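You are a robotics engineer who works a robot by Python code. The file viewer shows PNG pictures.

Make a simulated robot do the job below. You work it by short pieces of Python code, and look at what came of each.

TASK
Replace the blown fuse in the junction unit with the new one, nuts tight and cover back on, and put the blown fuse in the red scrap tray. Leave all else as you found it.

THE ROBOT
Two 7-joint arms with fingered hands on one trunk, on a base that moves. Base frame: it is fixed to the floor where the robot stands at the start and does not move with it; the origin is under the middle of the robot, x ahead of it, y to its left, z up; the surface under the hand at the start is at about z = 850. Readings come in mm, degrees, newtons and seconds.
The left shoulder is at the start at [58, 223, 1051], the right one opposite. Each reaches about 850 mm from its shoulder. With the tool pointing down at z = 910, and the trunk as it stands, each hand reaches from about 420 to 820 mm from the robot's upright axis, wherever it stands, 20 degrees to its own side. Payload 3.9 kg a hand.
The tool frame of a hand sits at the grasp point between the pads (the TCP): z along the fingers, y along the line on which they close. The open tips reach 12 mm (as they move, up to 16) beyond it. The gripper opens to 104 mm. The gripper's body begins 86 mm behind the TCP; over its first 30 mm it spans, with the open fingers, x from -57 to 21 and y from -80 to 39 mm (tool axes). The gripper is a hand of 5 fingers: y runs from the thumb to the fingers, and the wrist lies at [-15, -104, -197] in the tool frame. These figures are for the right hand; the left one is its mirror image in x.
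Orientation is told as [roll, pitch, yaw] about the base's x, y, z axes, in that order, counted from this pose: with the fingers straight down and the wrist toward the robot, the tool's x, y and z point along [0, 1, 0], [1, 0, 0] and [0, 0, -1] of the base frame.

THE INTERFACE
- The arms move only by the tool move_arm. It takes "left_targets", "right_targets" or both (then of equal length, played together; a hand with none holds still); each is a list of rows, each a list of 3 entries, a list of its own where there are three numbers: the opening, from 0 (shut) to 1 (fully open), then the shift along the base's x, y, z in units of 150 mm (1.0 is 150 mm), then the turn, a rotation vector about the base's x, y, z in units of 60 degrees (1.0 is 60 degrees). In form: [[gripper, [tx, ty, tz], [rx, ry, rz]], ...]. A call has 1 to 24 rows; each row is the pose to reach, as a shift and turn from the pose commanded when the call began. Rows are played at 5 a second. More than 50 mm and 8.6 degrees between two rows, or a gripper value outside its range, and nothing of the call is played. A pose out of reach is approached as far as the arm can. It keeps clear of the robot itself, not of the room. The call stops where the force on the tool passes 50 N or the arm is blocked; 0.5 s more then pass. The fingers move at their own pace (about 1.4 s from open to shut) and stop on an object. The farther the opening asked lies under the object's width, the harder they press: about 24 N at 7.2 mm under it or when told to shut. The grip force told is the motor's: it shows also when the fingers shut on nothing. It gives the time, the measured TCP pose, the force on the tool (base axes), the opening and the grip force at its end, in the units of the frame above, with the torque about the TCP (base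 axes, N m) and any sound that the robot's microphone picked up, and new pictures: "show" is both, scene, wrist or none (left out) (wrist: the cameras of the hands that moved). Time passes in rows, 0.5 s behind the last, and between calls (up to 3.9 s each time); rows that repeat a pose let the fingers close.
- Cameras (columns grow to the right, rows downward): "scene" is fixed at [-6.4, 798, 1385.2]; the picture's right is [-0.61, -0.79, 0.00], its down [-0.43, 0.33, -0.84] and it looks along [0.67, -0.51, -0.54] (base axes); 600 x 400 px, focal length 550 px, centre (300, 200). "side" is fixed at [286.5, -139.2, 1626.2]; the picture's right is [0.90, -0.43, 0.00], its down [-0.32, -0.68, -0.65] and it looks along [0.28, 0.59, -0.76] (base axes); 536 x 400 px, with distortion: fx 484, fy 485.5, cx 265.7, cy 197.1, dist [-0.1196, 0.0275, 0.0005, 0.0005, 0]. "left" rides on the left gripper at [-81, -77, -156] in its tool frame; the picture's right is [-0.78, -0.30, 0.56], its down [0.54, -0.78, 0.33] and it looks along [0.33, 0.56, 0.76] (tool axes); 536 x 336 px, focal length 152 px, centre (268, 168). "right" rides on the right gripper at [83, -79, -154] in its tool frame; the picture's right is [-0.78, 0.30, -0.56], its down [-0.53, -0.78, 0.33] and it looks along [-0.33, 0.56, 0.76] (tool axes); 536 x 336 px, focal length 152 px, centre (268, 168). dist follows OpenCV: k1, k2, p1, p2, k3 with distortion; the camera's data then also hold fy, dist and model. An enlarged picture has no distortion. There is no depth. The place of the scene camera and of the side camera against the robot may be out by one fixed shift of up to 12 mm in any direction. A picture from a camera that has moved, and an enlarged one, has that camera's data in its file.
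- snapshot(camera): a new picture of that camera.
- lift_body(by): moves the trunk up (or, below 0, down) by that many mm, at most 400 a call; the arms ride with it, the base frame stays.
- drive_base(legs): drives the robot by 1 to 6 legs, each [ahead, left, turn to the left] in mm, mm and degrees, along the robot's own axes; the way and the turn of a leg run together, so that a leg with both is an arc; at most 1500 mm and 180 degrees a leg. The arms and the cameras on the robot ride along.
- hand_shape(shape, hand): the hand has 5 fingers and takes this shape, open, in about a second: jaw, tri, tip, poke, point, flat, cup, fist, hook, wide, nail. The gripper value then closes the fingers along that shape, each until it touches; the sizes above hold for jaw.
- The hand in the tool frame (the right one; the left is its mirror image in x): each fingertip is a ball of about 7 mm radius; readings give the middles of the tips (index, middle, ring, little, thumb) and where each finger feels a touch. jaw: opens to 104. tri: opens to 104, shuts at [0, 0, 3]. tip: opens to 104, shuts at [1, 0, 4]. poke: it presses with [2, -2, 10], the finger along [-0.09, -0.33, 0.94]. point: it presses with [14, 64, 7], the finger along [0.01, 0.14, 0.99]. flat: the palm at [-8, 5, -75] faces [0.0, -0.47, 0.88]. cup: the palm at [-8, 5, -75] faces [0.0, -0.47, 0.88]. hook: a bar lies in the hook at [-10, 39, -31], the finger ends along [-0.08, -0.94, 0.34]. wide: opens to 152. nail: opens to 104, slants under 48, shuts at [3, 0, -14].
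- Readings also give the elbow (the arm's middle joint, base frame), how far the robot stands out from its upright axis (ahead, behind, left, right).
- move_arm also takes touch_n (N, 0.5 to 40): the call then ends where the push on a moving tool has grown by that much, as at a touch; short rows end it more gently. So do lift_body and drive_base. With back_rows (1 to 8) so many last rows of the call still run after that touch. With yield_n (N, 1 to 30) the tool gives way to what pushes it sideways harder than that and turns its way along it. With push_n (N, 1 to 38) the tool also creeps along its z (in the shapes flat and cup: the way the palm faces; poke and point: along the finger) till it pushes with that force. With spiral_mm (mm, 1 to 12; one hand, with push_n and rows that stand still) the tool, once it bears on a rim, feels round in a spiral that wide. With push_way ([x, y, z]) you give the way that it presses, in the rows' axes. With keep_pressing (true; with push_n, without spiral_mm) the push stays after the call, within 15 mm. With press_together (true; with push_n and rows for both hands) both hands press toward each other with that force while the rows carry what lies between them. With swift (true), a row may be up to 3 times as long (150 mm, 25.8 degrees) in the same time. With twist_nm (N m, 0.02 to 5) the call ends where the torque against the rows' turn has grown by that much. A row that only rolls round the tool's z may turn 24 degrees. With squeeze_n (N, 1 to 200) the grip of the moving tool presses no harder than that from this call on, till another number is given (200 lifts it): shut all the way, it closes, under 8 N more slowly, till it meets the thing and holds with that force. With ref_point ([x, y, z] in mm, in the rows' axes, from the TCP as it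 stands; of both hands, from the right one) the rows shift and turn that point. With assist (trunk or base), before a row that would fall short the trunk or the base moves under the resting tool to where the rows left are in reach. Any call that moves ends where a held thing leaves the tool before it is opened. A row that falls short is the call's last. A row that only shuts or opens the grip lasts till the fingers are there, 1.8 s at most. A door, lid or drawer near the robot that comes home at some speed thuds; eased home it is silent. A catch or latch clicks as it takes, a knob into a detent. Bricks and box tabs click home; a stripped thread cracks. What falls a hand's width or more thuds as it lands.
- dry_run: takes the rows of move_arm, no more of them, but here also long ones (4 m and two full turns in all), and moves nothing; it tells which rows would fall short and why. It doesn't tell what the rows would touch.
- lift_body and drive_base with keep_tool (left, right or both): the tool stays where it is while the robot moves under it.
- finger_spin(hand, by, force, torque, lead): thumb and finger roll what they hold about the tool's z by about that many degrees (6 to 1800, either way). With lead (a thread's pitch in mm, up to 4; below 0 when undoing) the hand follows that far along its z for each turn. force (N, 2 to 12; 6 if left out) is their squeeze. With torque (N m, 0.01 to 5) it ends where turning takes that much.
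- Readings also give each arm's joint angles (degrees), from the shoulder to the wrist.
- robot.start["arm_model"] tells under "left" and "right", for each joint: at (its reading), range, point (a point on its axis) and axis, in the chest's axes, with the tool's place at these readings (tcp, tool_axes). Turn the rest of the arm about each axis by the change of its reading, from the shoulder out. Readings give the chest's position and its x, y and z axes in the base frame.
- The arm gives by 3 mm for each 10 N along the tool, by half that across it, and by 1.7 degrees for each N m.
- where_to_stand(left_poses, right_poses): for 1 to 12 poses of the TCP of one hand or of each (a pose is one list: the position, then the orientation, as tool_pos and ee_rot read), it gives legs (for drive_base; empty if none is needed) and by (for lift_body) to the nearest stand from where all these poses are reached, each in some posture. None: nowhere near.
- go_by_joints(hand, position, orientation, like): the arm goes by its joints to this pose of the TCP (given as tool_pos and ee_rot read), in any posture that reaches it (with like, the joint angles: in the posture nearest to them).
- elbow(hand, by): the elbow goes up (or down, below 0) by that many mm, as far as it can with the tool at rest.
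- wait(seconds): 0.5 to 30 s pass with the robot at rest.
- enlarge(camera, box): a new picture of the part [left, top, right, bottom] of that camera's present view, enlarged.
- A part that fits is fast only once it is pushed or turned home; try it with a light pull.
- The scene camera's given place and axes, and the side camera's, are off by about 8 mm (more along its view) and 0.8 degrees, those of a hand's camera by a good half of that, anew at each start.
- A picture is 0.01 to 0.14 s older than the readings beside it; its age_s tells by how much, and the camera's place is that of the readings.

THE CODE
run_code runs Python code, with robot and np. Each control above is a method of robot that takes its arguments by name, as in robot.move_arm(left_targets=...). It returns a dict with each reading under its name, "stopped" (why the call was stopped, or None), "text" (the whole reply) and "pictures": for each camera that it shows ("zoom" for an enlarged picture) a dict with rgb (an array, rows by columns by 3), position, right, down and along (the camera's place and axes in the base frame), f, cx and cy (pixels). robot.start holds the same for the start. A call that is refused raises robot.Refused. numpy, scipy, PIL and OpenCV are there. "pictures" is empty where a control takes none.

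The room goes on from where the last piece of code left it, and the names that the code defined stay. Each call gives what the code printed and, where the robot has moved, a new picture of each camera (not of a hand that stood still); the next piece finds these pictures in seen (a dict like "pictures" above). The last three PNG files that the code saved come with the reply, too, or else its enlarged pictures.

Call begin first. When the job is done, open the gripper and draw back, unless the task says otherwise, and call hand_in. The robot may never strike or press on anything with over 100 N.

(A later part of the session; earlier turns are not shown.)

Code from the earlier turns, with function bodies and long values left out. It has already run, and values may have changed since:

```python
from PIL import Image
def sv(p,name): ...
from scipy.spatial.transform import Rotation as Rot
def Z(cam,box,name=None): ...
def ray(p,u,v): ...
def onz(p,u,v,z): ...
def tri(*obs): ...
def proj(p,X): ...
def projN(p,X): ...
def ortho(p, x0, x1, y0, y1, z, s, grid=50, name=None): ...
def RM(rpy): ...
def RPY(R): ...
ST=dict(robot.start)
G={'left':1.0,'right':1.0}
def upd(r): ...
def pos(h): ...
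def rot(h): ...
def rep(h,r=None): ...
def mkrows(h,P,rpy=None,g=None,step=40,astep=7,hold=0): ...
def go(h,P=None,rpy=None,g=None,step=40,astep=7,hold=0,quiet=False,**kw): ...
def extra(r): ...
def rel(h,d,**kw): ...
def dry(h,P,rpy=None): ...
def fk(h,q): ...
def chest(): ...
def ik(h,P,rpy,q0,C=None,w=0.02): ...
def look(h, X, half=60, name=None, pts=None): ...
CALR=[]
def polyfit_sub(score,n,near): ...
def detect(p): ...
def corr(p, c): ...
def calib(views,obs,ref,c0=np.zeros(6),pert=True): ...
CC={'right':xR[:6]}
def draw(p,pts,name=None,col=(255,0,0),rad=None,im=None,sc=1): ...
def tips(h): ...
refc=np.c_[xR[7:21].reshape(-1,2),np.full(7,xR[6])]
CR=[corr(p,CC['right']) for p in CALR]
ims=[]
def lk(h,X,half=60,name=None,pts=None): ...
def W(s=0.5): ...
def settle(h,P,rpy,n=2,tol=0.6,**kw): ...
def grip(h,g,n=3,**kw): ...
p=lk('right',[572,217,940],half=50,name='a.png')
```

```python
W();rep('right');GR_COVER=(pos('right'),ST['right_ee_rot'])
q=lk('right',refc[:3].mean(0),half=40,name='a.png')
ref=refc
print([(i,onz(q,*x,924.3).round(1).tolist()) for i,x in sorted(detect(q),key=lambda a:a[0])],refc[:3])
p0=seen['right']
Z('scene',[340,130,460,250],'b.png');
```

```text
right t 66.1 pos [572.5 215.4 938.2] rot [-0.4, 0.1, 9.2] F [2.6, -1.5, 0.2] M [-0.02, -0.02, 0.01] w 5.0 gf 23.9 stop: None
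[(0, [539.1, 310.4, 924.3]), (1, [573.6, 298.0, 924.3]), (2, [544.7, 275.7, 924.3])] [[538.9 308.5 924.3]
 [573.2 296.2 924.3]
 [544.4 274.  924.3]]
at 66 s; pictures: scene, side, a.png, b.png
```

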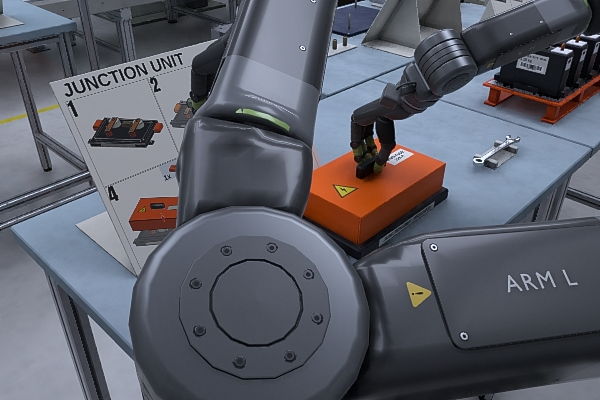

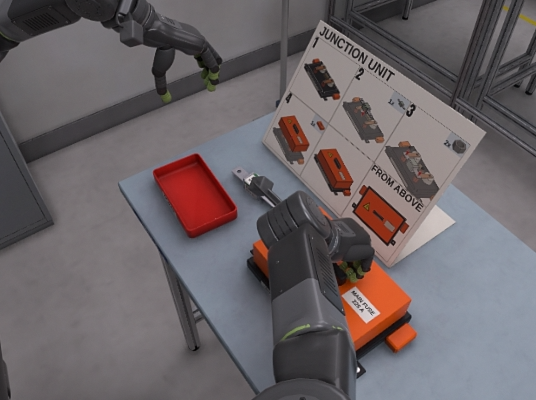

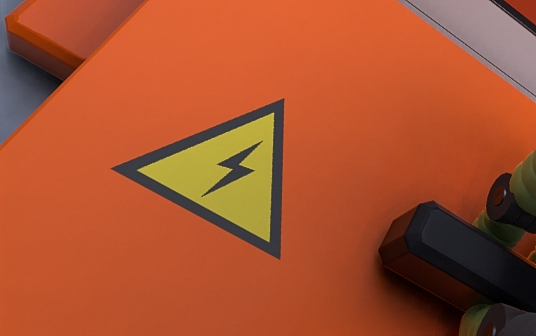

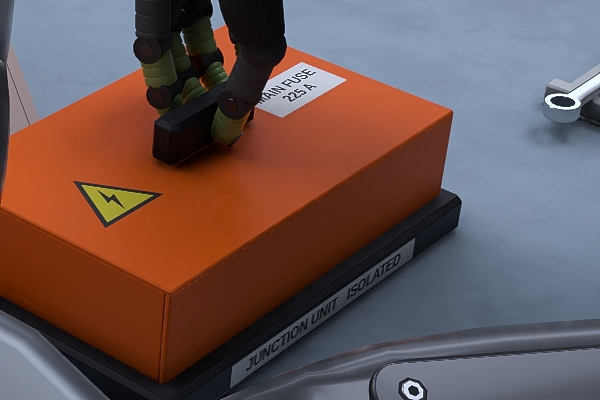

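```python
p=lk('right',[572,217,935],half=40)
im=draw(p,tips('right'),rad=7,sc=2,col=(0,255,255))
u=np.array([np.cos(np.radians(9.1)),np.sin(np.radians(9.1)),0]);v=np.array([-u[1],u[0],0])
draw(p,[np.array([571.8,216.8,z])+a*u+b*v for z in(924.3,944.3) for a in(-8,8) for b in(-35,35)],'a.png',im=im,sc=2)
for i in range(3):
    r=robot.move_arm(right_targets=[[0,[0,0,2/150],[0,0,0]],[0,[0,0,4/150],[0,0,0]],[0,[0,0,4/150],[0,0,0]],[0,[0,0,4/150],[0,0,0]]],touch_n=20);upd(r);rep('right');extra(r)
    if r['stopped']:break
```

```text
right t 67.5 pos [573.3 217.4 940.7] rot [-0.2, 0.1, 9.6] F [2.4, 1.6, -6.1] M [0.09, -0.06, 0.21] w 4.4 gf 24.2 stop: None
   > left_mean force: [-0.27, -0.24, 0.02]
   > right_mean force: [1.62, -0.34, -5.71]
   > right_touch: [[1.7, 4.2, 4.6], [-11.0, 4.0, 4.4], [-26.6, 4.1, 1.1], -, [-0.4, -11.1, 3.2]]
   > right joints allow a turn about the tool's z of: [90.0, -40.0]
right t 68.8 pos [572.3 216.2 948.6] rot [-0.3, 0.0, 9.2] F [-0.3, -0.2, -1.9] M [-0.04, -0.07, -0.03] w 3.7 gf 24.1 stop: None
   > left_mean force: [-0.05, -0.19, -0.08]
   > right_mean force: [-0.3, -0.15, -1.52]
   > right_touch: [[8.3, 4.9, 4.6], [-11.2, 2.4, 3.8], [-27.0, 0.2, -1.5], -, [4.5, -12.0, 3.2]]
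   > right joints allow a turn about the tool's z of: [90.0, -40.0]
   > heard: pop
right t 70.6 pos [573.3 215.9 953.6] rot [-0.3, 0.0, 9.3] F [-0.3, 0.6, -2.6] M [0.04, 0.0, 0.01] w 3.8 gf 24.3 stop: None
   > left_mean force: [-0.07, 0.23, 0.23]
   > right_mean force: [-0.05, 0.47, -2.35]
   > right_touch: [[7.5, 4.0, 5.6], [-11.0, 2.8, 3.1], [-28.1, 3.6, 0.5], -, [1.3, -12.4, 3.0]]
   > right joints allow a turn about the tool's z of: [90.0, -40.0]
at 71 s; pictures: scene, right, side, a.png
```

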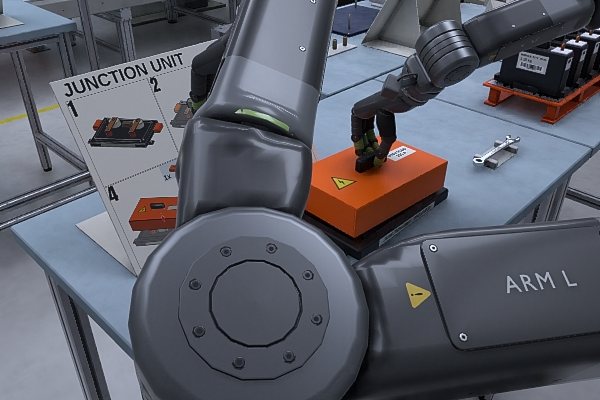

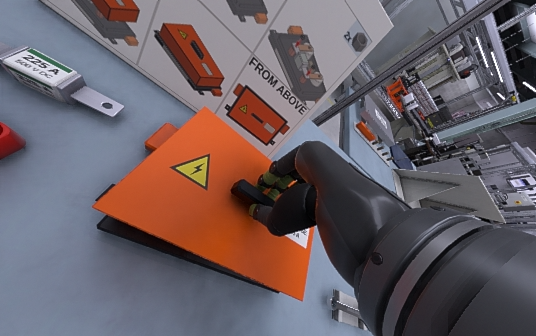

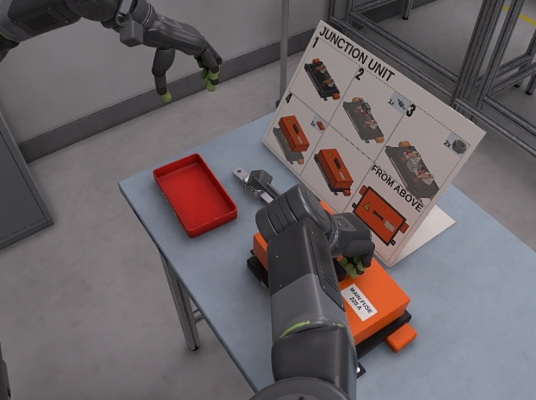

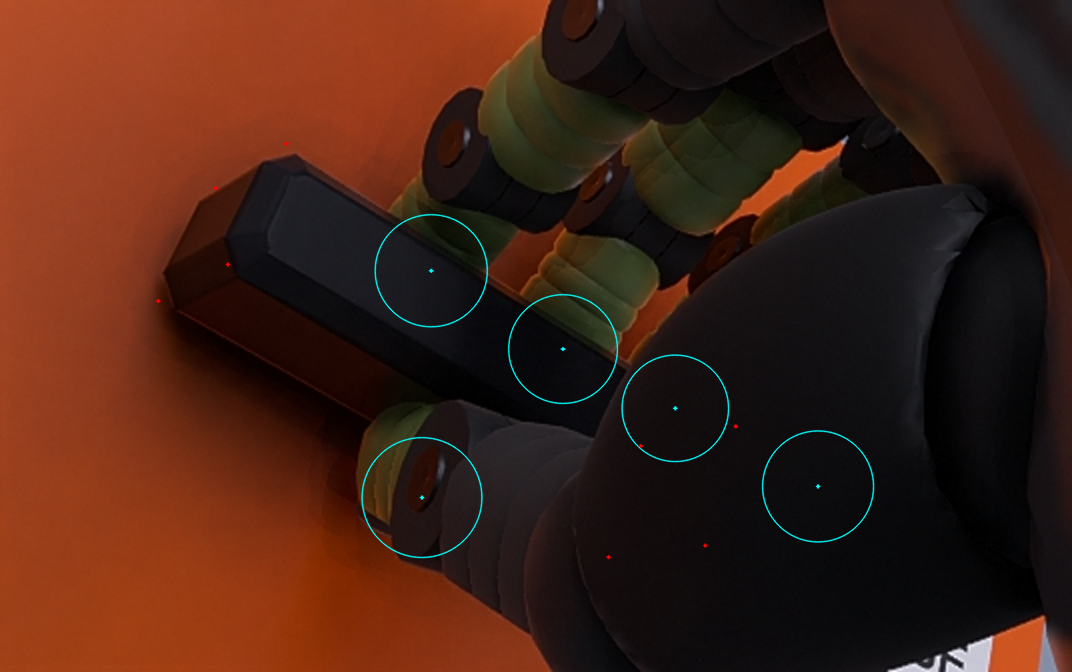

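```python
go('right',[572.5,215.5,975],[0,0,9.1],step=6,touch_n=8)
go('right',[572.5,215.5,1030],[0,0,9.1],step=15,hold=2)
dry('right',[730,-60,1000],[0,0,9.1]);dry('right',[730,-60,917],[0,0,9.1])
Z('scene',[300,90,480,260],'a.png');
```

```text
right t 72.0 pos [570.9 217.2 974. ] rot [0.3, 0.1, 9.2] F [-0.5, 0.1, -2.7] M [-0.01, 0.01, 0.03] w 3.8 gf 23.9 stop: None
   > right_touch: [[8.2, 4.2, 4.0], [-12.3, 2.9, 3.8], [-27.6, 2.3, 0.5], -, [1.0, -11.7, 2.6]]
   > right joints allow a turn about the tool's z of: [90.0, -40.0]
right t 73.4 pos [ 575.2  213.9 1029.8] rot [-0.2, -0.1, 9.3] F [-0.8, 0.3, -1.7] M [-0.02, -0.05, -0.01] w 3.3 gf 24.0 stop: None
   > left_mean force: [0.18, -0.15, 0.24]
   > right_mean force: [0.14, -0.3, -2.5]
   > right_touch: [[7.3, 2.3, 4.9], [-9.5, 3.8, 3.5], [-27.4, 4.9, 1.2], -, [-1.5, -12.8, 2.8]]
   > right joints allow a turn about the tool's z of: [90.0, -40.0]
every row is in reach
right fingertips at the last pose, as now bent (base frame): [[732.0, -51.0, 995.0], [737.0, -68.0, 995.0], [741.0, -86.0, 998.0], [737.0, -102.0, 1011.0], [710.0, -63.0, 996.0]]
right hand would fall short: row 4 (row 4: joint 7 at its end (1 is at the shoulder); short by 3.0 mm and 0.0 degrees; another posture of the arm reaches the last pose; with assist the robot looks for a place from which the rows are in reach)
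right fingertips at the last pose, as now bent (base frame): [[732.0, -51.0, 912.0], [737.0, -68.0, 912.0], [741.0, -86.0, 915.0], [737.0, -102.0, 928.0], [710.0, -63.0, 913.0]]
at 73 s; pictures: scene, right, side, a.png
```

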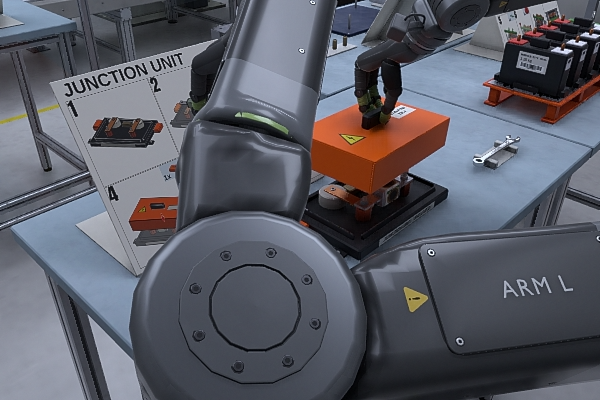

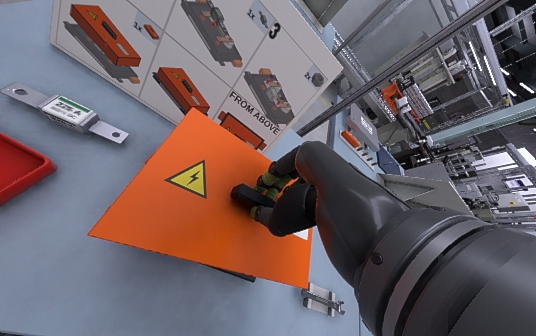

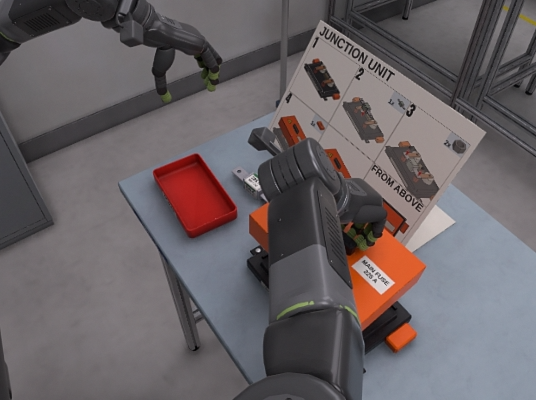

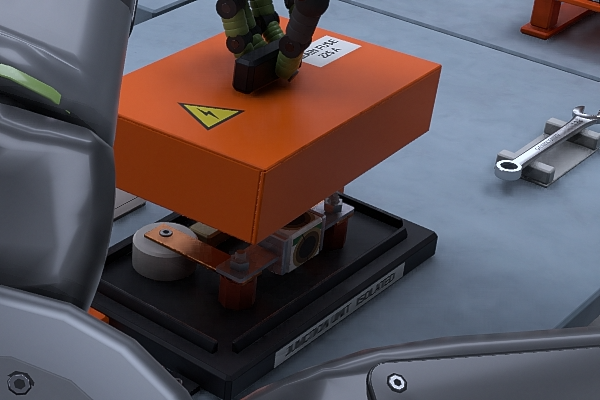

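```python
CMD={}
def sync(h,w=True):
    if w: W()
    CMD[h]=(pos(h),rot(h))
def mkrows(h,P,rpy=None,g=None,step=40,astep=7,hold=0):
    p0,Rc=CMD[h]
    d=np.array(P,float)-p0 if P is not None else np.zeros(3)
    Rt=Rc if rpy is None else (rpy if np.ndim(rpy)==2 else RM(rpy))
    rv=np.degrees(Rot.from_matrix(Rt@Rc.T).as_rotvec())
    n=max(1,int(np.ceil(np.linalg.norm(d)/step)),int(np.ceil(np.linalg.norm(rv)/astep)))
    if g is None: g=G[h]
    rows=[[float(g),(d*(i+1)/n/150).tolist(),(rv*(i+1)/n/60).tolist()] for i in range(n)]
    return rows+[rows[-1]]*hold
def play(h,rows,**kw):
    r=upd(robot.move_arm(**{h+'_targets':rows},**kw));G[h]=rows[-1][0]
    p0,Rc=CMD[h];l=rows[-1]
    CMD[h]=(p0+np.array(l[1])*150,Rot.from_rotvec(np.radians(np.array(l[2])*60)).as_matrix()@Rc)
    r['short']='short' in r['text']
    if r['stopped'] or r['short'] or 'push_n' in kw or 'yield_n' in kw: CMD[h]=(pos(h),rot(h))
    return r
def extra(r):
    keys=[k for k in robot.start if k not in('text',)]
    for l in r['text'].split('\n'):
        if not any(l.startswith(k+':') for k in keys) and 'joints allow' not in l: print('   >',l)
def go(h,P=None,rpy=None,g=None,step=40,astep=7,hold=1,quiet=False,**kw):
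    while True:
        rows=mkrows(h,P,rpy,g,step,astep,hold)
        more=len(rows)>24
        r=play(h,rows[:24],**kw)
        if not more or r['stopped'] or r['short']: break
    if not quiet or r['stopped'] or r['short']: rep(h); extra(r)
    return r
def rel(h,d,**kw): return go(h,CMD[h][0]+np.array(d,float),**kw)
def settle(h,P,rpy,n=2,tol=0.6,**kw):
    P=np.array(P,float)
    r=go(h,P,rpy,hold=2,quiet=True,**kw)
    if r['stopped'] or r['short']: return r
    W()
    for i in range(n-1):
        if np.linalg.norm(pos(h)-P)<tol:break
        sync(h,False); r=go(h,P,rpy,hold=2,quiet=True,**kw);W()
    rep(h);return r
sync('right');sync('left',False);rep('right')
dry('right',[720,-80,917],[0,0,-3])
go('right',[590,-40,1030],[0,0,3],step=25,hold=1)
go('right',[720,-80,990],[0,0,-3],step=20,hold=2);print(ST['right_joint angles'])
```

```text
right t 73.9 pos [ 575.   214.  1029.8] rot [-0.2, -0.1, 9.3] F [1.1, -0.2, -2.8] M [-0.02, -0.01, -0.02] w 3.6 gf 24.0 stop: None
every row is in reach
right fingertips at the last pose, as now bent (base frame): [[724.0, -70.0, 912.0], [725.0, -90.0, 912.0], [726.0, -107.0, 915.0], [719.0, -123.0, 928.0], [700.0, -81.0, 913.0]]
right t 76.9 pos [ 588.6  -40.6 1029.6] rot [0.1, 0.4, 3.0] F [0.3, -0.6, -2.5] M [0.03, 0.0, 0.02] w 4.2 gf 23.6 stop: None
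   > right_touch: [[5.3, 4.4, 3.5], [-10.4, 3.0, 3.8], [-25.5, 2.0, -0.9], -, [0.2, -11.7, 3.0]]
right t 79.3 pos [717.  -80.  990.3] rot [-0.2, 0.2, -3.1] F [0.4, -0.5, -2.4] M [-0.04, -0.01, -0.01] w 4.1 gf 24.0 stop: None
   > left_mean force: [-0.03, -0.06, -0.38]
   > right_mean force: [0.57, 0.06, -3.16]
   > right_touch: [[4.5, 4.4, 4.2], [-9.9, 3.6, 4.5], [-26.9, 2.6, -0.4], -, [-0.5, -10.3, 2.8]]
[99.5, 27.4, -106.5, 47.0, -92.5, 51.2, -152.5]
at 79 s; pictures: scene, right, side
```

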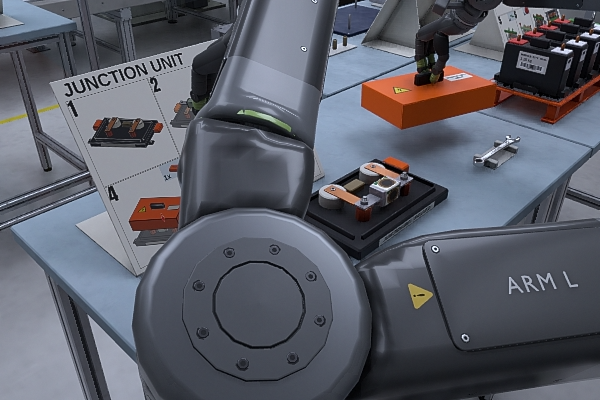

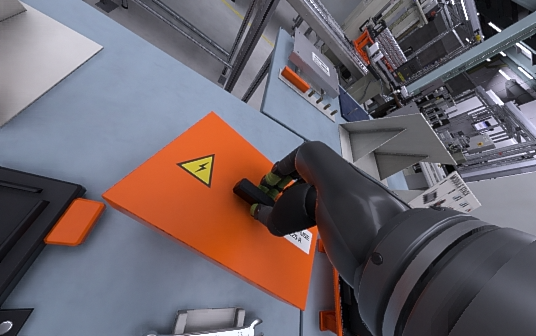

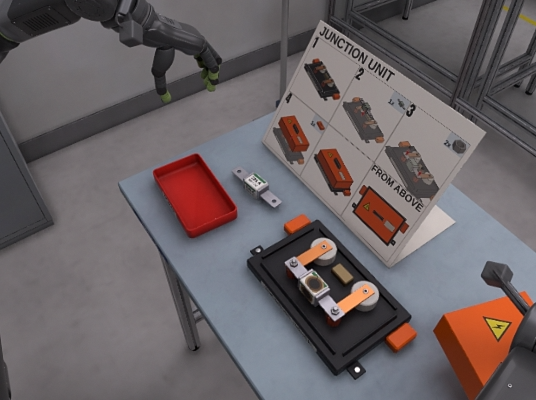

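```python
go('right',[720,-80,935],None,step=12,hold=2)
go('right',[720,-80,905],None,step=2.5,touch_n=4,hold=1)
W();rep('right');print(ST['right_joint angles'])
Z('scene',[350,40,530,180],'a.png');
```

```text
right t 80.9 pos [717.6 -80.4 934.7] rot [-0.3, 0.2, -3.3] F [-0.2, 0.1, -2.9] M [0.03, 0.0, 0.01] w 4.0 gf 24.1 stop: None
   > left_mean force: [-0.1, 0.77, -0.18]
   > right_mean force: [-0.33, -0.22, -2.82]
   > right_touch: [[5.5, 5.3, 4.0], [-10.3, 3.3, 3.8], [-26.8, 1.6, -0.7], -, [-0.1, -11.0, 2.9]]
right t 83.2 pos [719.  -80.  918.5] rot [-0.2, -0.1, -3.1] F [1.4, -0.1, -0.7] M [-0.03, -0.09, 0.0] w 3.3 gf 24.4 stop: stopped in row 9 (right hand): the force on the tool changed by as much as was asked; the commanded pose now lies on the row's line, as far along as the tool got
   > right_touch: [[5.4, 4.5, 4.9], [-10.5, 3.3, 3.8], [-25.7, 1.8, -0.6], -, [-0.2, -12.5, 3.2]]
   > stopped in row 9 (right hand): the force on the tool changed by as much as was asked; the commanded pose now lies on the row's line, as far along as the tool got
right t 83.7 pos [718.9 -80.1 918.5] rot [-0.2, -0.1, -3.1] F [0.5, 0.6, -1.4] M [0.0, -0.1, -0.04] w 3.3 gf 23.9 stop: None
[92.6, 26.4, -107.4, 45.1, -95.0, 44.4, -150.7]
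at 84 s; pictures: scene, right, side, a.png
```

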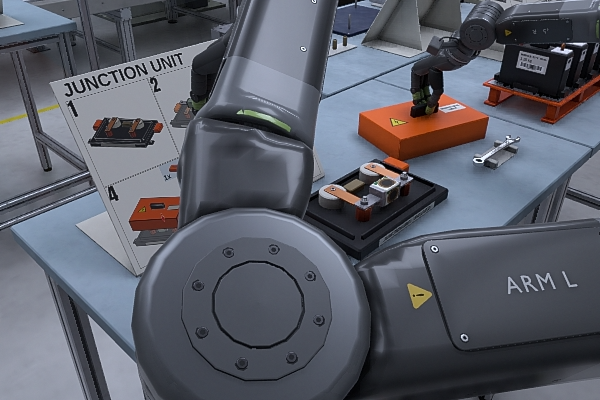

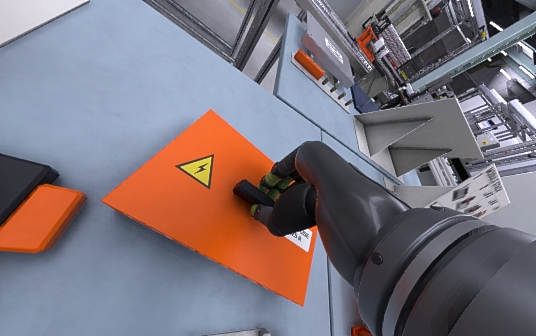

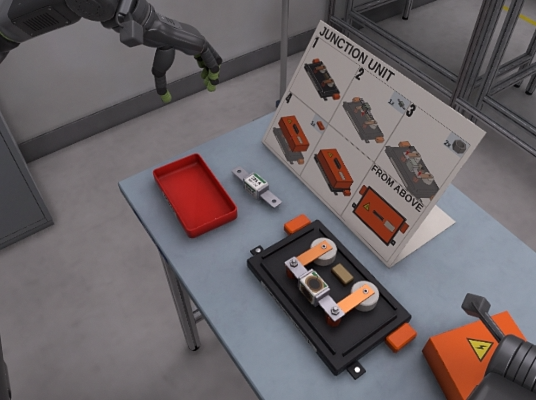

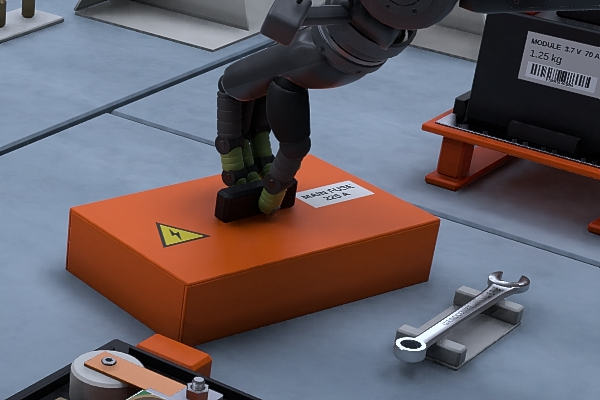

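```python
rel('right',[0,0,-1.2],hold=3)
COVER_PARK=(pos('right'),ST['right_ee_rot'])
grip('right',0.38,n=3)
rel('right',[0,0,70],step=20,quiet=True)
go('right',[560,50,1020],[0,0,5],quiet=True)
V=[]
for P,rp in [([520,130,975],[0,0,9]),([550,160,965],[0,0,-35]),([480,130,960],[0,-20,25])]:
    go('right',P,rp,hold=3,step=30,quiet=True);W();rep('right')
    V.append(lk('right',None,pts=[[520,275,905],[545,275,905],[535,150,905],[560,150,905]]))
Image.fromarray(np.vstack([np.hstack([V[0]['rgb'],V[1]['rgb']]),np.hstack([V[2]['rgb'],V[2]['rgb']*0])])).save('a.png')
Z('scene',[340,155,430,225],'b.png');Z('side',[275,245,360,330],'c.png');
```

```text
right t 84.5 pos [718.8 -80.  918.4] rot [-0.2, 0.1, -3.2] F [1.7, -0.4, -0.1] M [0.04, -0.08, 0.01] w 3.3 gf 23.8 stop: None
   > left_mean force: [0.25, 0.0, 0.02]
   > right_mean force: [0.24, 0.1, -0.18]
   > right_touch: [[4.7, 4.9, 5.2], [-10.6, 3.3, 3.6], [-25.7, 2.2, 0.0], -, [0.2, -12.3, 2.7]]
right t 86.5 pos [719.  -80.  918.2] rot [-0.2, 0.2, -3.1] F [-0.2, -0.5, -0.5] M [0.0, 0.01, -0.03] w 38.9 gf 0.0 stop: None
   > left_mean force: [0.05, 0.05, 0.03]
   > right_mean force: [0.07, -0.36, 0.3]
right t 91.8 pos [518.8 132.1 974. ] rot [0.2, 0.4, 8.8] F [0.2, 0.5, 1.0] M [0.01, 0.04, -0.01] w 38.9 gf 0.2 stop: None
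right t 94.3 pos [548.4 161.8 964. ] rot [0.2, 0.4, -35.4] F [-0.4, -0.7, -0.4] M [-0.01, 0.0, -0.03] w 38.9 gf 0.1 stop: None
right t 97.4 pos [477.7 130.7 957.9] rot [0.1, -19.6, 24.7] F [0.0, -0.1, 0.4] M [0.01, 0.01, 0.01] w 38.9 gf 0.1 stop: None
at 97 s; pictures: scene, right, side, a.png, b.png, c.png
```

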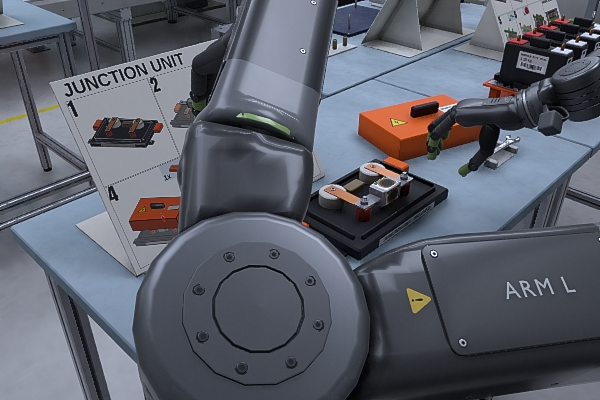

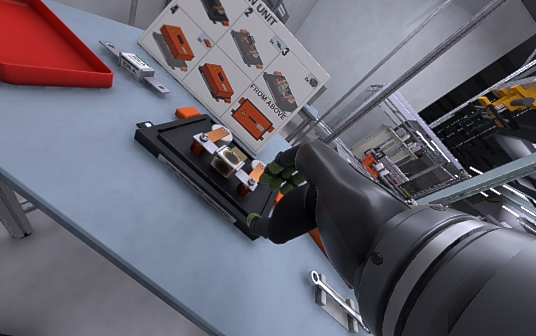

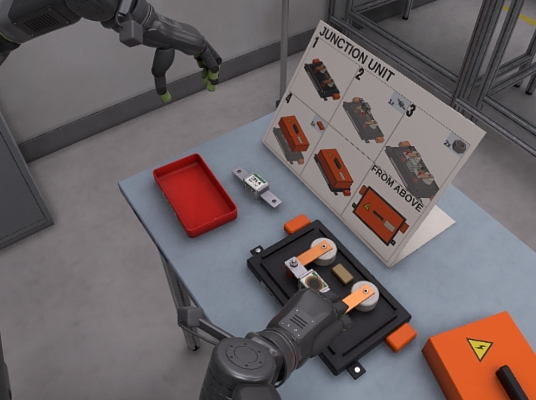

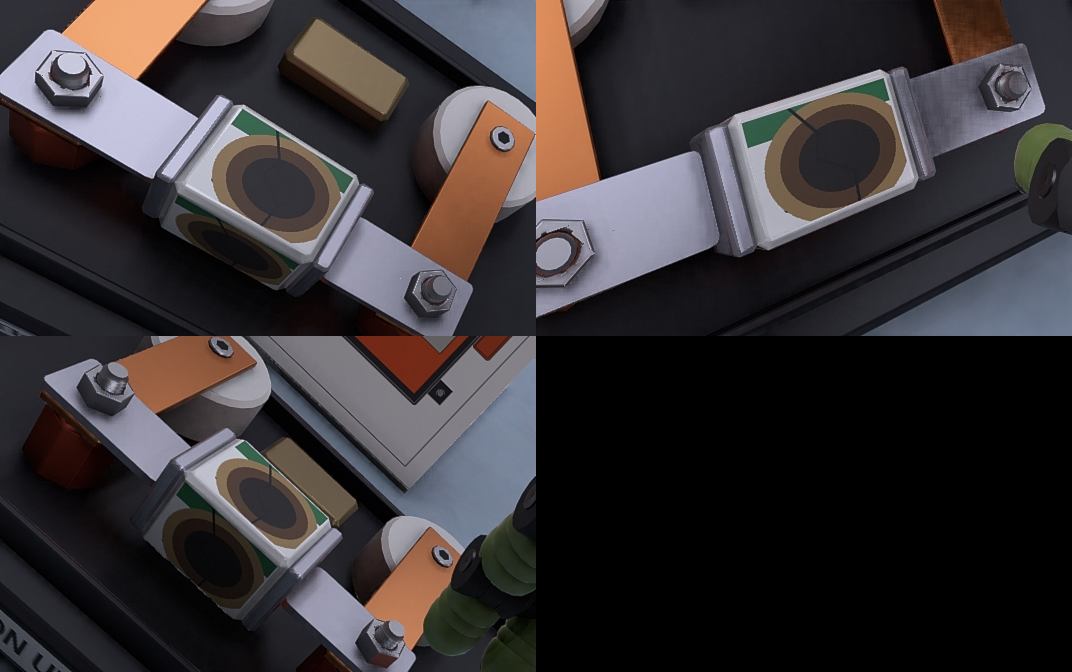

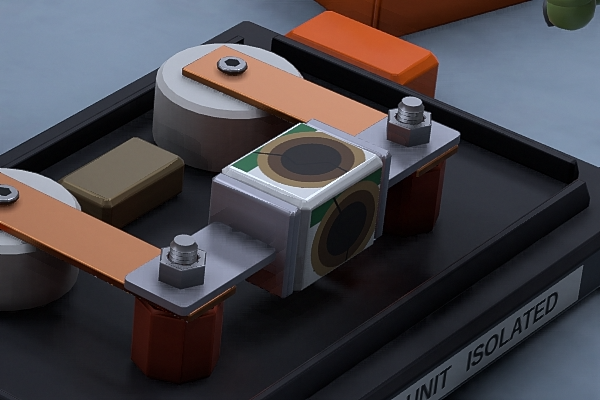

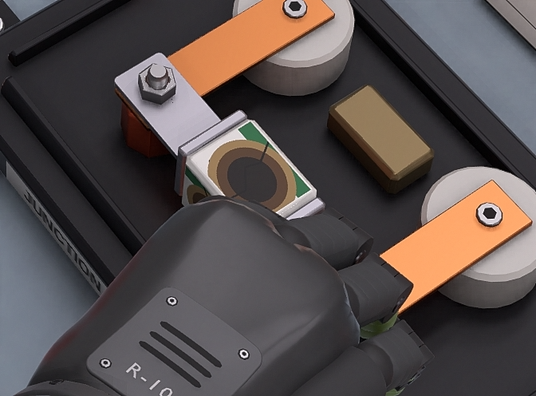

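```python
SL,e=tri((V[0],71,63),(V[1],17,255),(V[2],117,34));print(SL,e)
SR,e=tri((V[0],441,288),(V[1],479,83),(V[2],394,293));print(SR,e,np.linalg.norm(SL-SR))
print('blade corner',tri((V[0],52,30),(V[2],94,22)),tri((V[0],473,285),(V[1],490,43)))
ims=[]
for S in(SL,SR):
    ims.append(np.hstack([ortho(v,S[0]-15,S[0]+15,S[1]-15,S[1]+15,S[2]-6,11,5) for v in V]))
Image.fromarray(np.vstack([i[:329,:985] for i in ims])).save('a.png')
```

```text
[529.6 266.8 913. ] [0.6, 0.5, 0.7]
[547.9 155.8 911.7] [0.5, 0.1, 0.5] 112.46053561888624
blade corner (array([539.5, 281.2, 900.2]), [0.7, 0.7]) (array([560. , 145.9, 904. ]), [0.1, 0.1])
at 97 s; pictures: a.png
```

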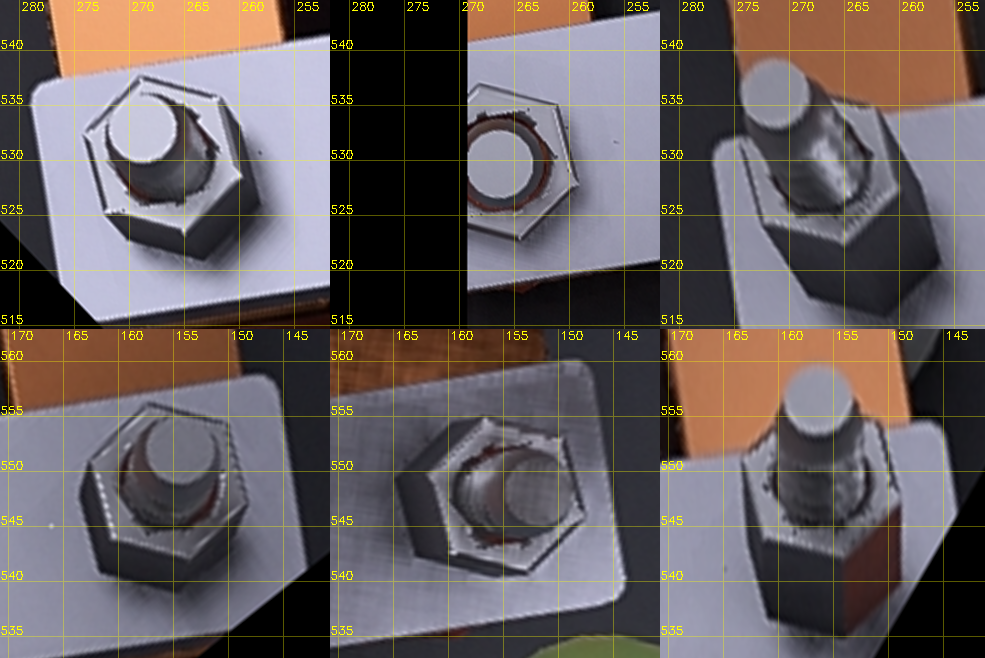

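```python
go('right',[500,60,1000],[0,-5,5],quiet=True)
VW=[];VW2=[]
for P,rp in [([520,-130,970],[0,0,0]),([550,-170,945],[0,0,-30]),([490,-150,940],[0,-25,5])]:
    go('right',P,rp,hold=3,step=30,quiet=True);W();rep('right');print(ST['right_joint angles'])
    VW.append(lk('right',None,pts=[[530,-30,870],[570,-30,870],[545,-220,870],[590,-220,870]]))
    VW2.append(lk('right',[548,-52,870],half=15))
Image.fromarray(np.vstack([np.hstack([a['rgb'],b['rgb']]) for a,b in zip(VW,VW2)])).save('a.png')
Z('scene',[460,120,535,180],'b.png');
```

```text
right t 102.1 pos [ 517.4 -129.1  968.4] rot [0.4, 0.0, -0.2] F [-0.8, 0.5, -0.1] M [0.0, 0.03, -0.03] w 38.9 gf 0.1 stop: None
[116.4, 63.3, -123.0, 106.7, -112.5, 50.1, -126.2]
right t 104.2 pos [ 550.5 -169.3  944.6] rot [0.4, 0.3, -30.2] F [-0.1, -0.4, 0.0] M [0.03, 0.03, 0.01] w 38.9 gf 0.1 stop: None
[110.7, 56.3, -121.9, 98.1, -120.1, 62.6, -96.8]
right t 107.9 pos [ 488.4 -150.   939.9] rot [0.7, -24.7, 4.8] F [1.1, 0.7, 0.1] M [-0.03, -0.01, -0.01] w 38.9 gf 0.0 stop: None
[97.8, 83.6, -113.0, 122.6, -161.6, 34.6, -103.7]
at 108 s; pictures: scene, right, side, a.png, b.png
```

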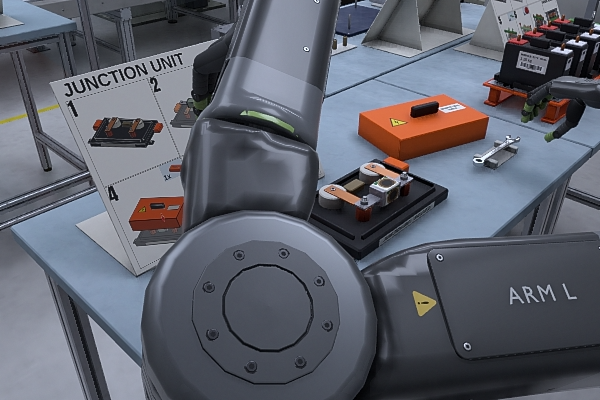

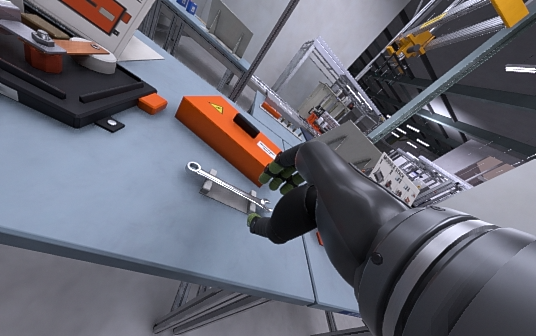

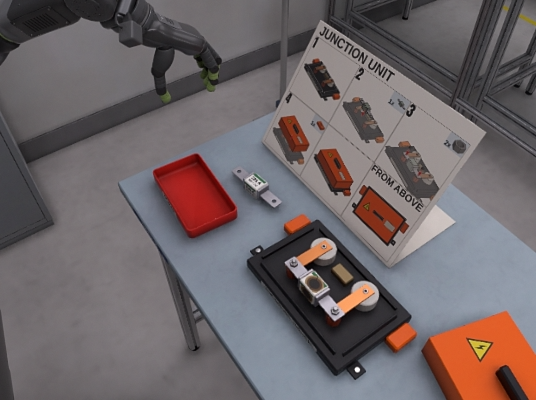

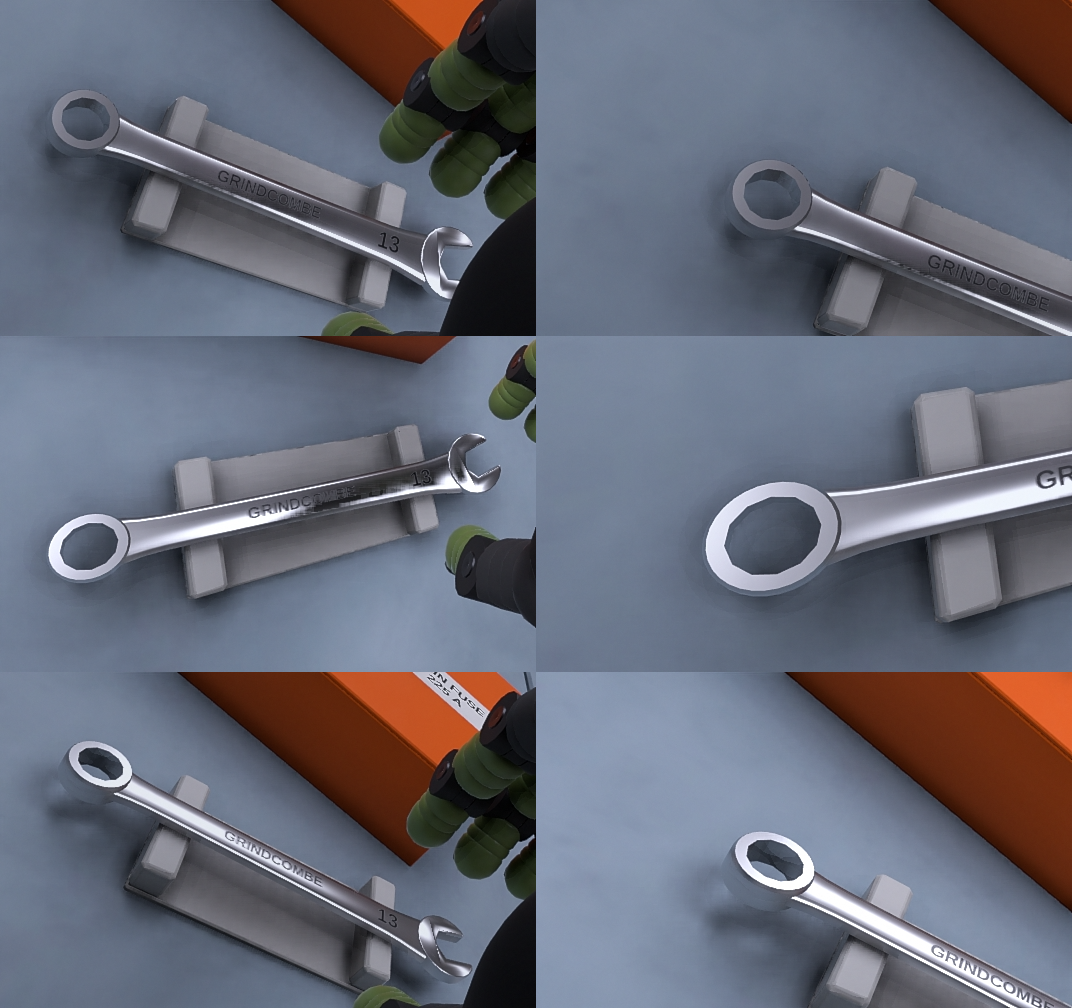

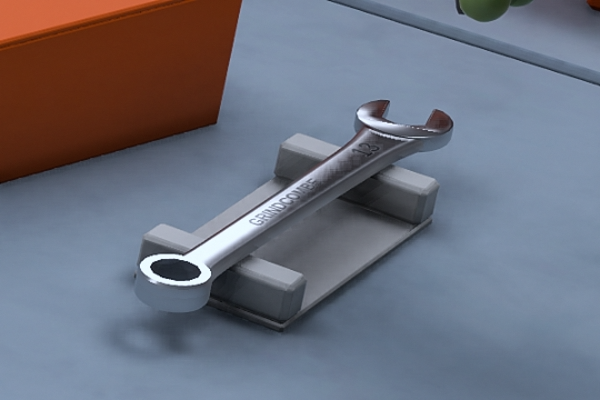

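```python
RG,e=tri((VW2[0],772-536,195),(VW2[1],771-536,535-336),(VW2[2],775-536,861-672));print(RG,e)
print('13',*tri((VW[0],389,242),(VW[1],422,478-336),(VW[2],388,919-672)))
print('G',*tri((VW[0],223,176),(VW[1],254,513-336),(VW[2],230,835-672)))
print('bar top',*tri((VW2[0],897-536,172),(VW2[1],945-536,394-336),(VW2[2],893-536,877-672)))
print('plate corner',*tri((VW[0],122,231),(VW[2],124,887-672)))
a=np.vstack([ortho(v,530,595,-225,-35,RG[2]-2,5,10) for v in VW]);Image.fromarray(a).save('a.png')
b=np.hstack([ortho(v,RG[0]-15,RG[0]+15,RG[1]-15,RG[1]+15,RG[2],11,5)[:329,:329] for v in VW2]);Image.fromarray(b).save('b.png')
```

```text
[543.8 -54.6 871.4] [0.3, 0.2, 0.3]
13 [ 561.2 -173.7  869.7] [1.0, 0.4, 0.6]
G [ 550.7 -103.5  870.5] [0.5, 0.2, 0.3]
bar top [572.  -81.8 865.7] [0.8, 1.2, 0.4]
plate corner [523.5 -85.  850.4] [0.0, 0.0]
at 108 s; pictures: a.png, b.png
```

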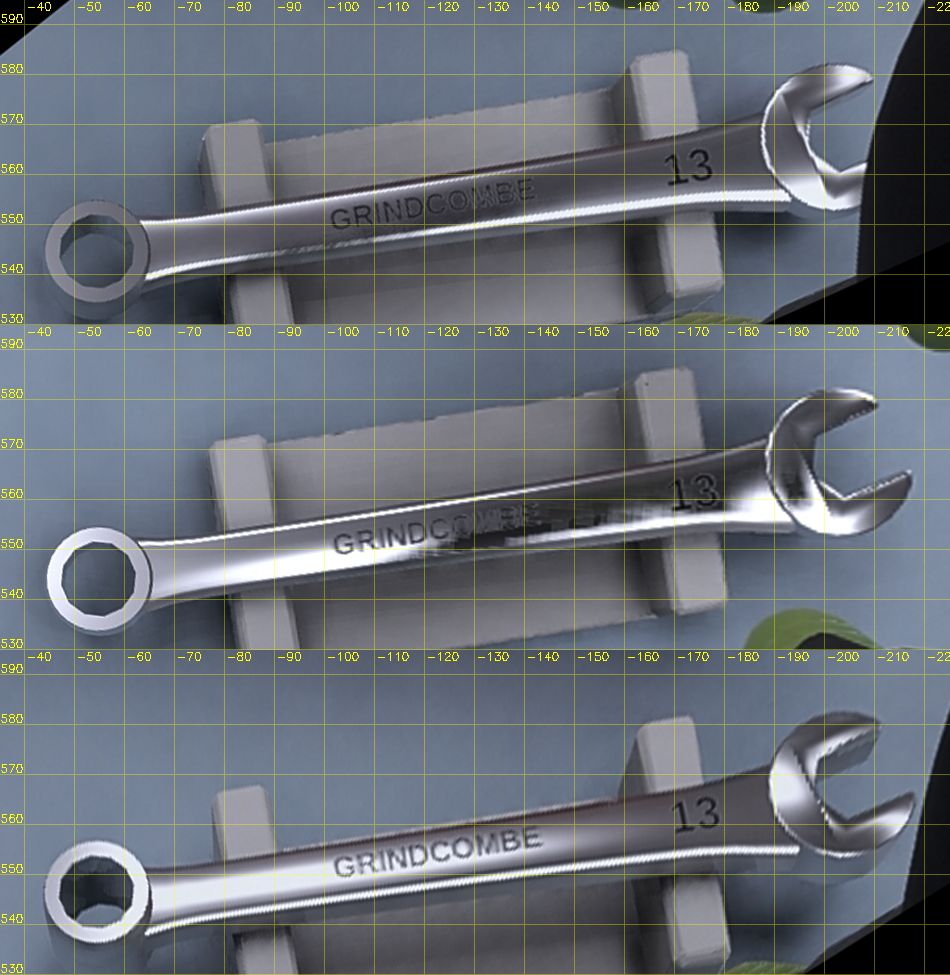

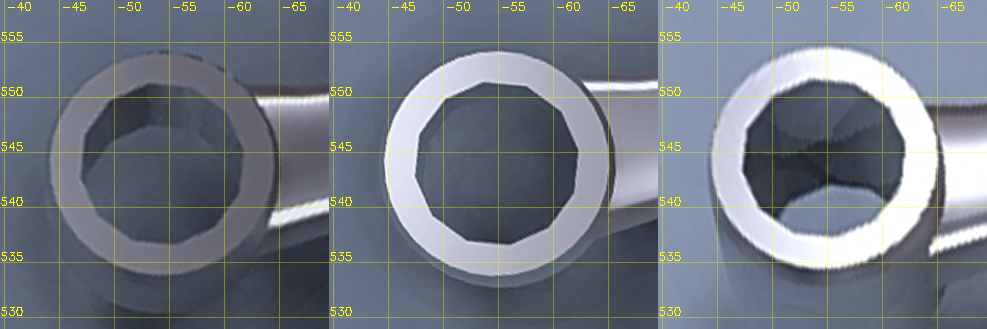

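```python
RG=np.array([543.9,-54.7,871.4]);WY=8.8
def ax(yaw): a=np.radians(yaw);return np.array([-np.sin(a),np.cos(a),0]),np.array([np.cos(a),np.sin(a),0])
tx,ty=ax(WY)
WG=RG-68*tx;WG[2]=870.7;print(WG)
go('right',[530,-130,940],[0,-5,5],g=0.27,quiet=True)
settle('right',WG+[0,0,22],[0,0,WY],step=20)
print(ST['right_joint angles'],ST['right_fingertips'])
p=lk('right',WG+30*tx,half=45)
draw(p,[RG,WG,RG-30*tx+[0,0,-1.4],RG-100*tx+[0,0,-1.4]],'a.png',sc=2);
```

```text
[ 554.3 -121.9  870.7]
right t 112.7 pos [ 555.1 -121.6  893.1] rot [0.3, 0.1, 8.7] F [-0.7, -0.4, 0.0] M [-0.01, -0.01, 0.01] w 27.8 gf 0.0 stop: None
[104.2, 58.7, -118.4, 95.8, -110.0, 39.4, -139.1] [[5.7, 21.0, 4.1], [-11.5, 22.2, 3.1], [-27.0, 21.7, 0.6], [-43.2, 23.8, -11.5], [0.2, -22.6, 2.8]]
at 113 s; pictures: scene, right, side, a.png
```

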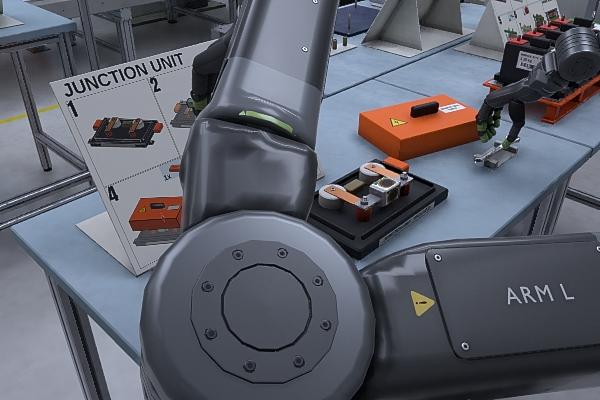

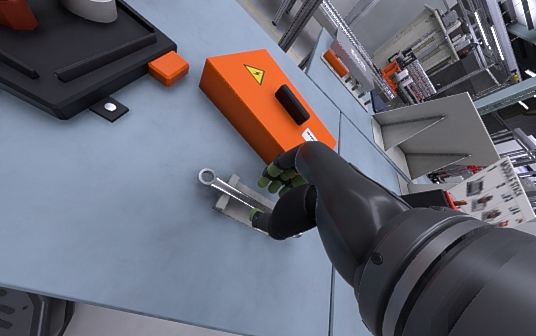

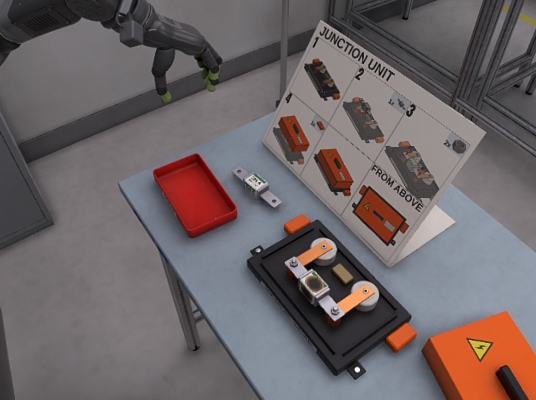

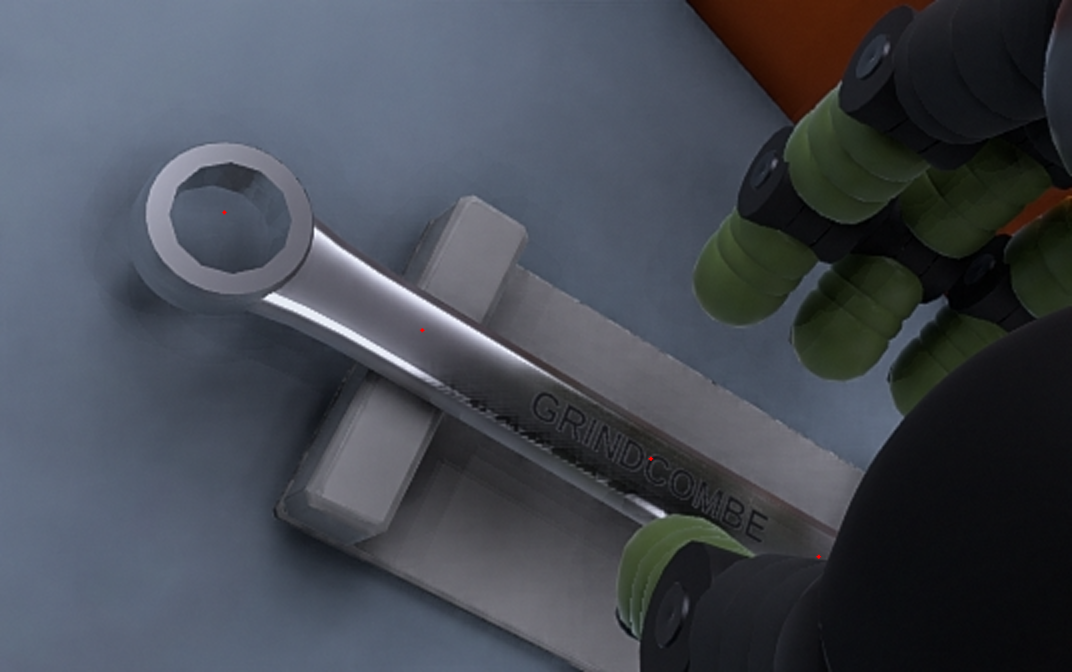

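```python
go('right',[553.8,-122.1,870.0],[0,0,WY],step=4,touch_n=4,hold=2);W();rep('right')
WR_PRE=(pos('right'),ST['right_ee_rot'])
grip('right',0.0,n=4);print(ST['right_fingertips'])
W();WR_GR=(pos('right'),ST['right_ee_rot'])
p=lk('right',WG+30*tx,half=45)
draw(p,[RG,WG,RG-30*tx+[0,0,-1.4],RG-100*tx+[0,0,-1.4]],'a.png',sc=2);
Z('scene',[460,120,535,180],'b.png');
```

```text
right t 114.5 pos [ 555.  -120.5  871. ] rot [0.3, 0.1, 8.7] F [-0.4, -0.2, 0.5] M [0.03, 0.0, 0.02] w 27.8 gf 0.1 stop: None
   > left_mean force: [0.07, -0.11, 0.0]
   > right_mean force: [0.76, 0.1, -0.3]
right t 115.0 pos [ 554.9 -120.4  871. ] rot [0.3, 0.1, 8.7] F [1.0, 0.3, 0.3] M [0.02, -0.03, 0.01] w 27.8 gf 0.1 stop: None
right t 117.0 pos [ 554.9 -120.5  871.2] rot [0.3, 0.1, 8.7] F [0.2, 0.5, -0.1] M [0.0, 0.0, -0.01] w 5.3 gf 24.4 stop: None
   > left_mean force: [0.0, -0.04, -0.06]
   > right_mean force: [0.2, -0.02, 0.14]
   > right_touch: [[8.5, 5.9, 4.1], [-9.9, 4.5, 4.1], [-27.6, 2.3, 1.1], -, [-0.3, -7.8, 3.4]]
[[7.7, 10.0, 3.9], [-9.2, 9.5, 3.3], [-27.1, 6.5, -1.6], [-43.5, 6.1, -12.5], [1.1, -12.7, 3.6]]
at 117 s; pictures: scene, right, side, a.png, b.png
```

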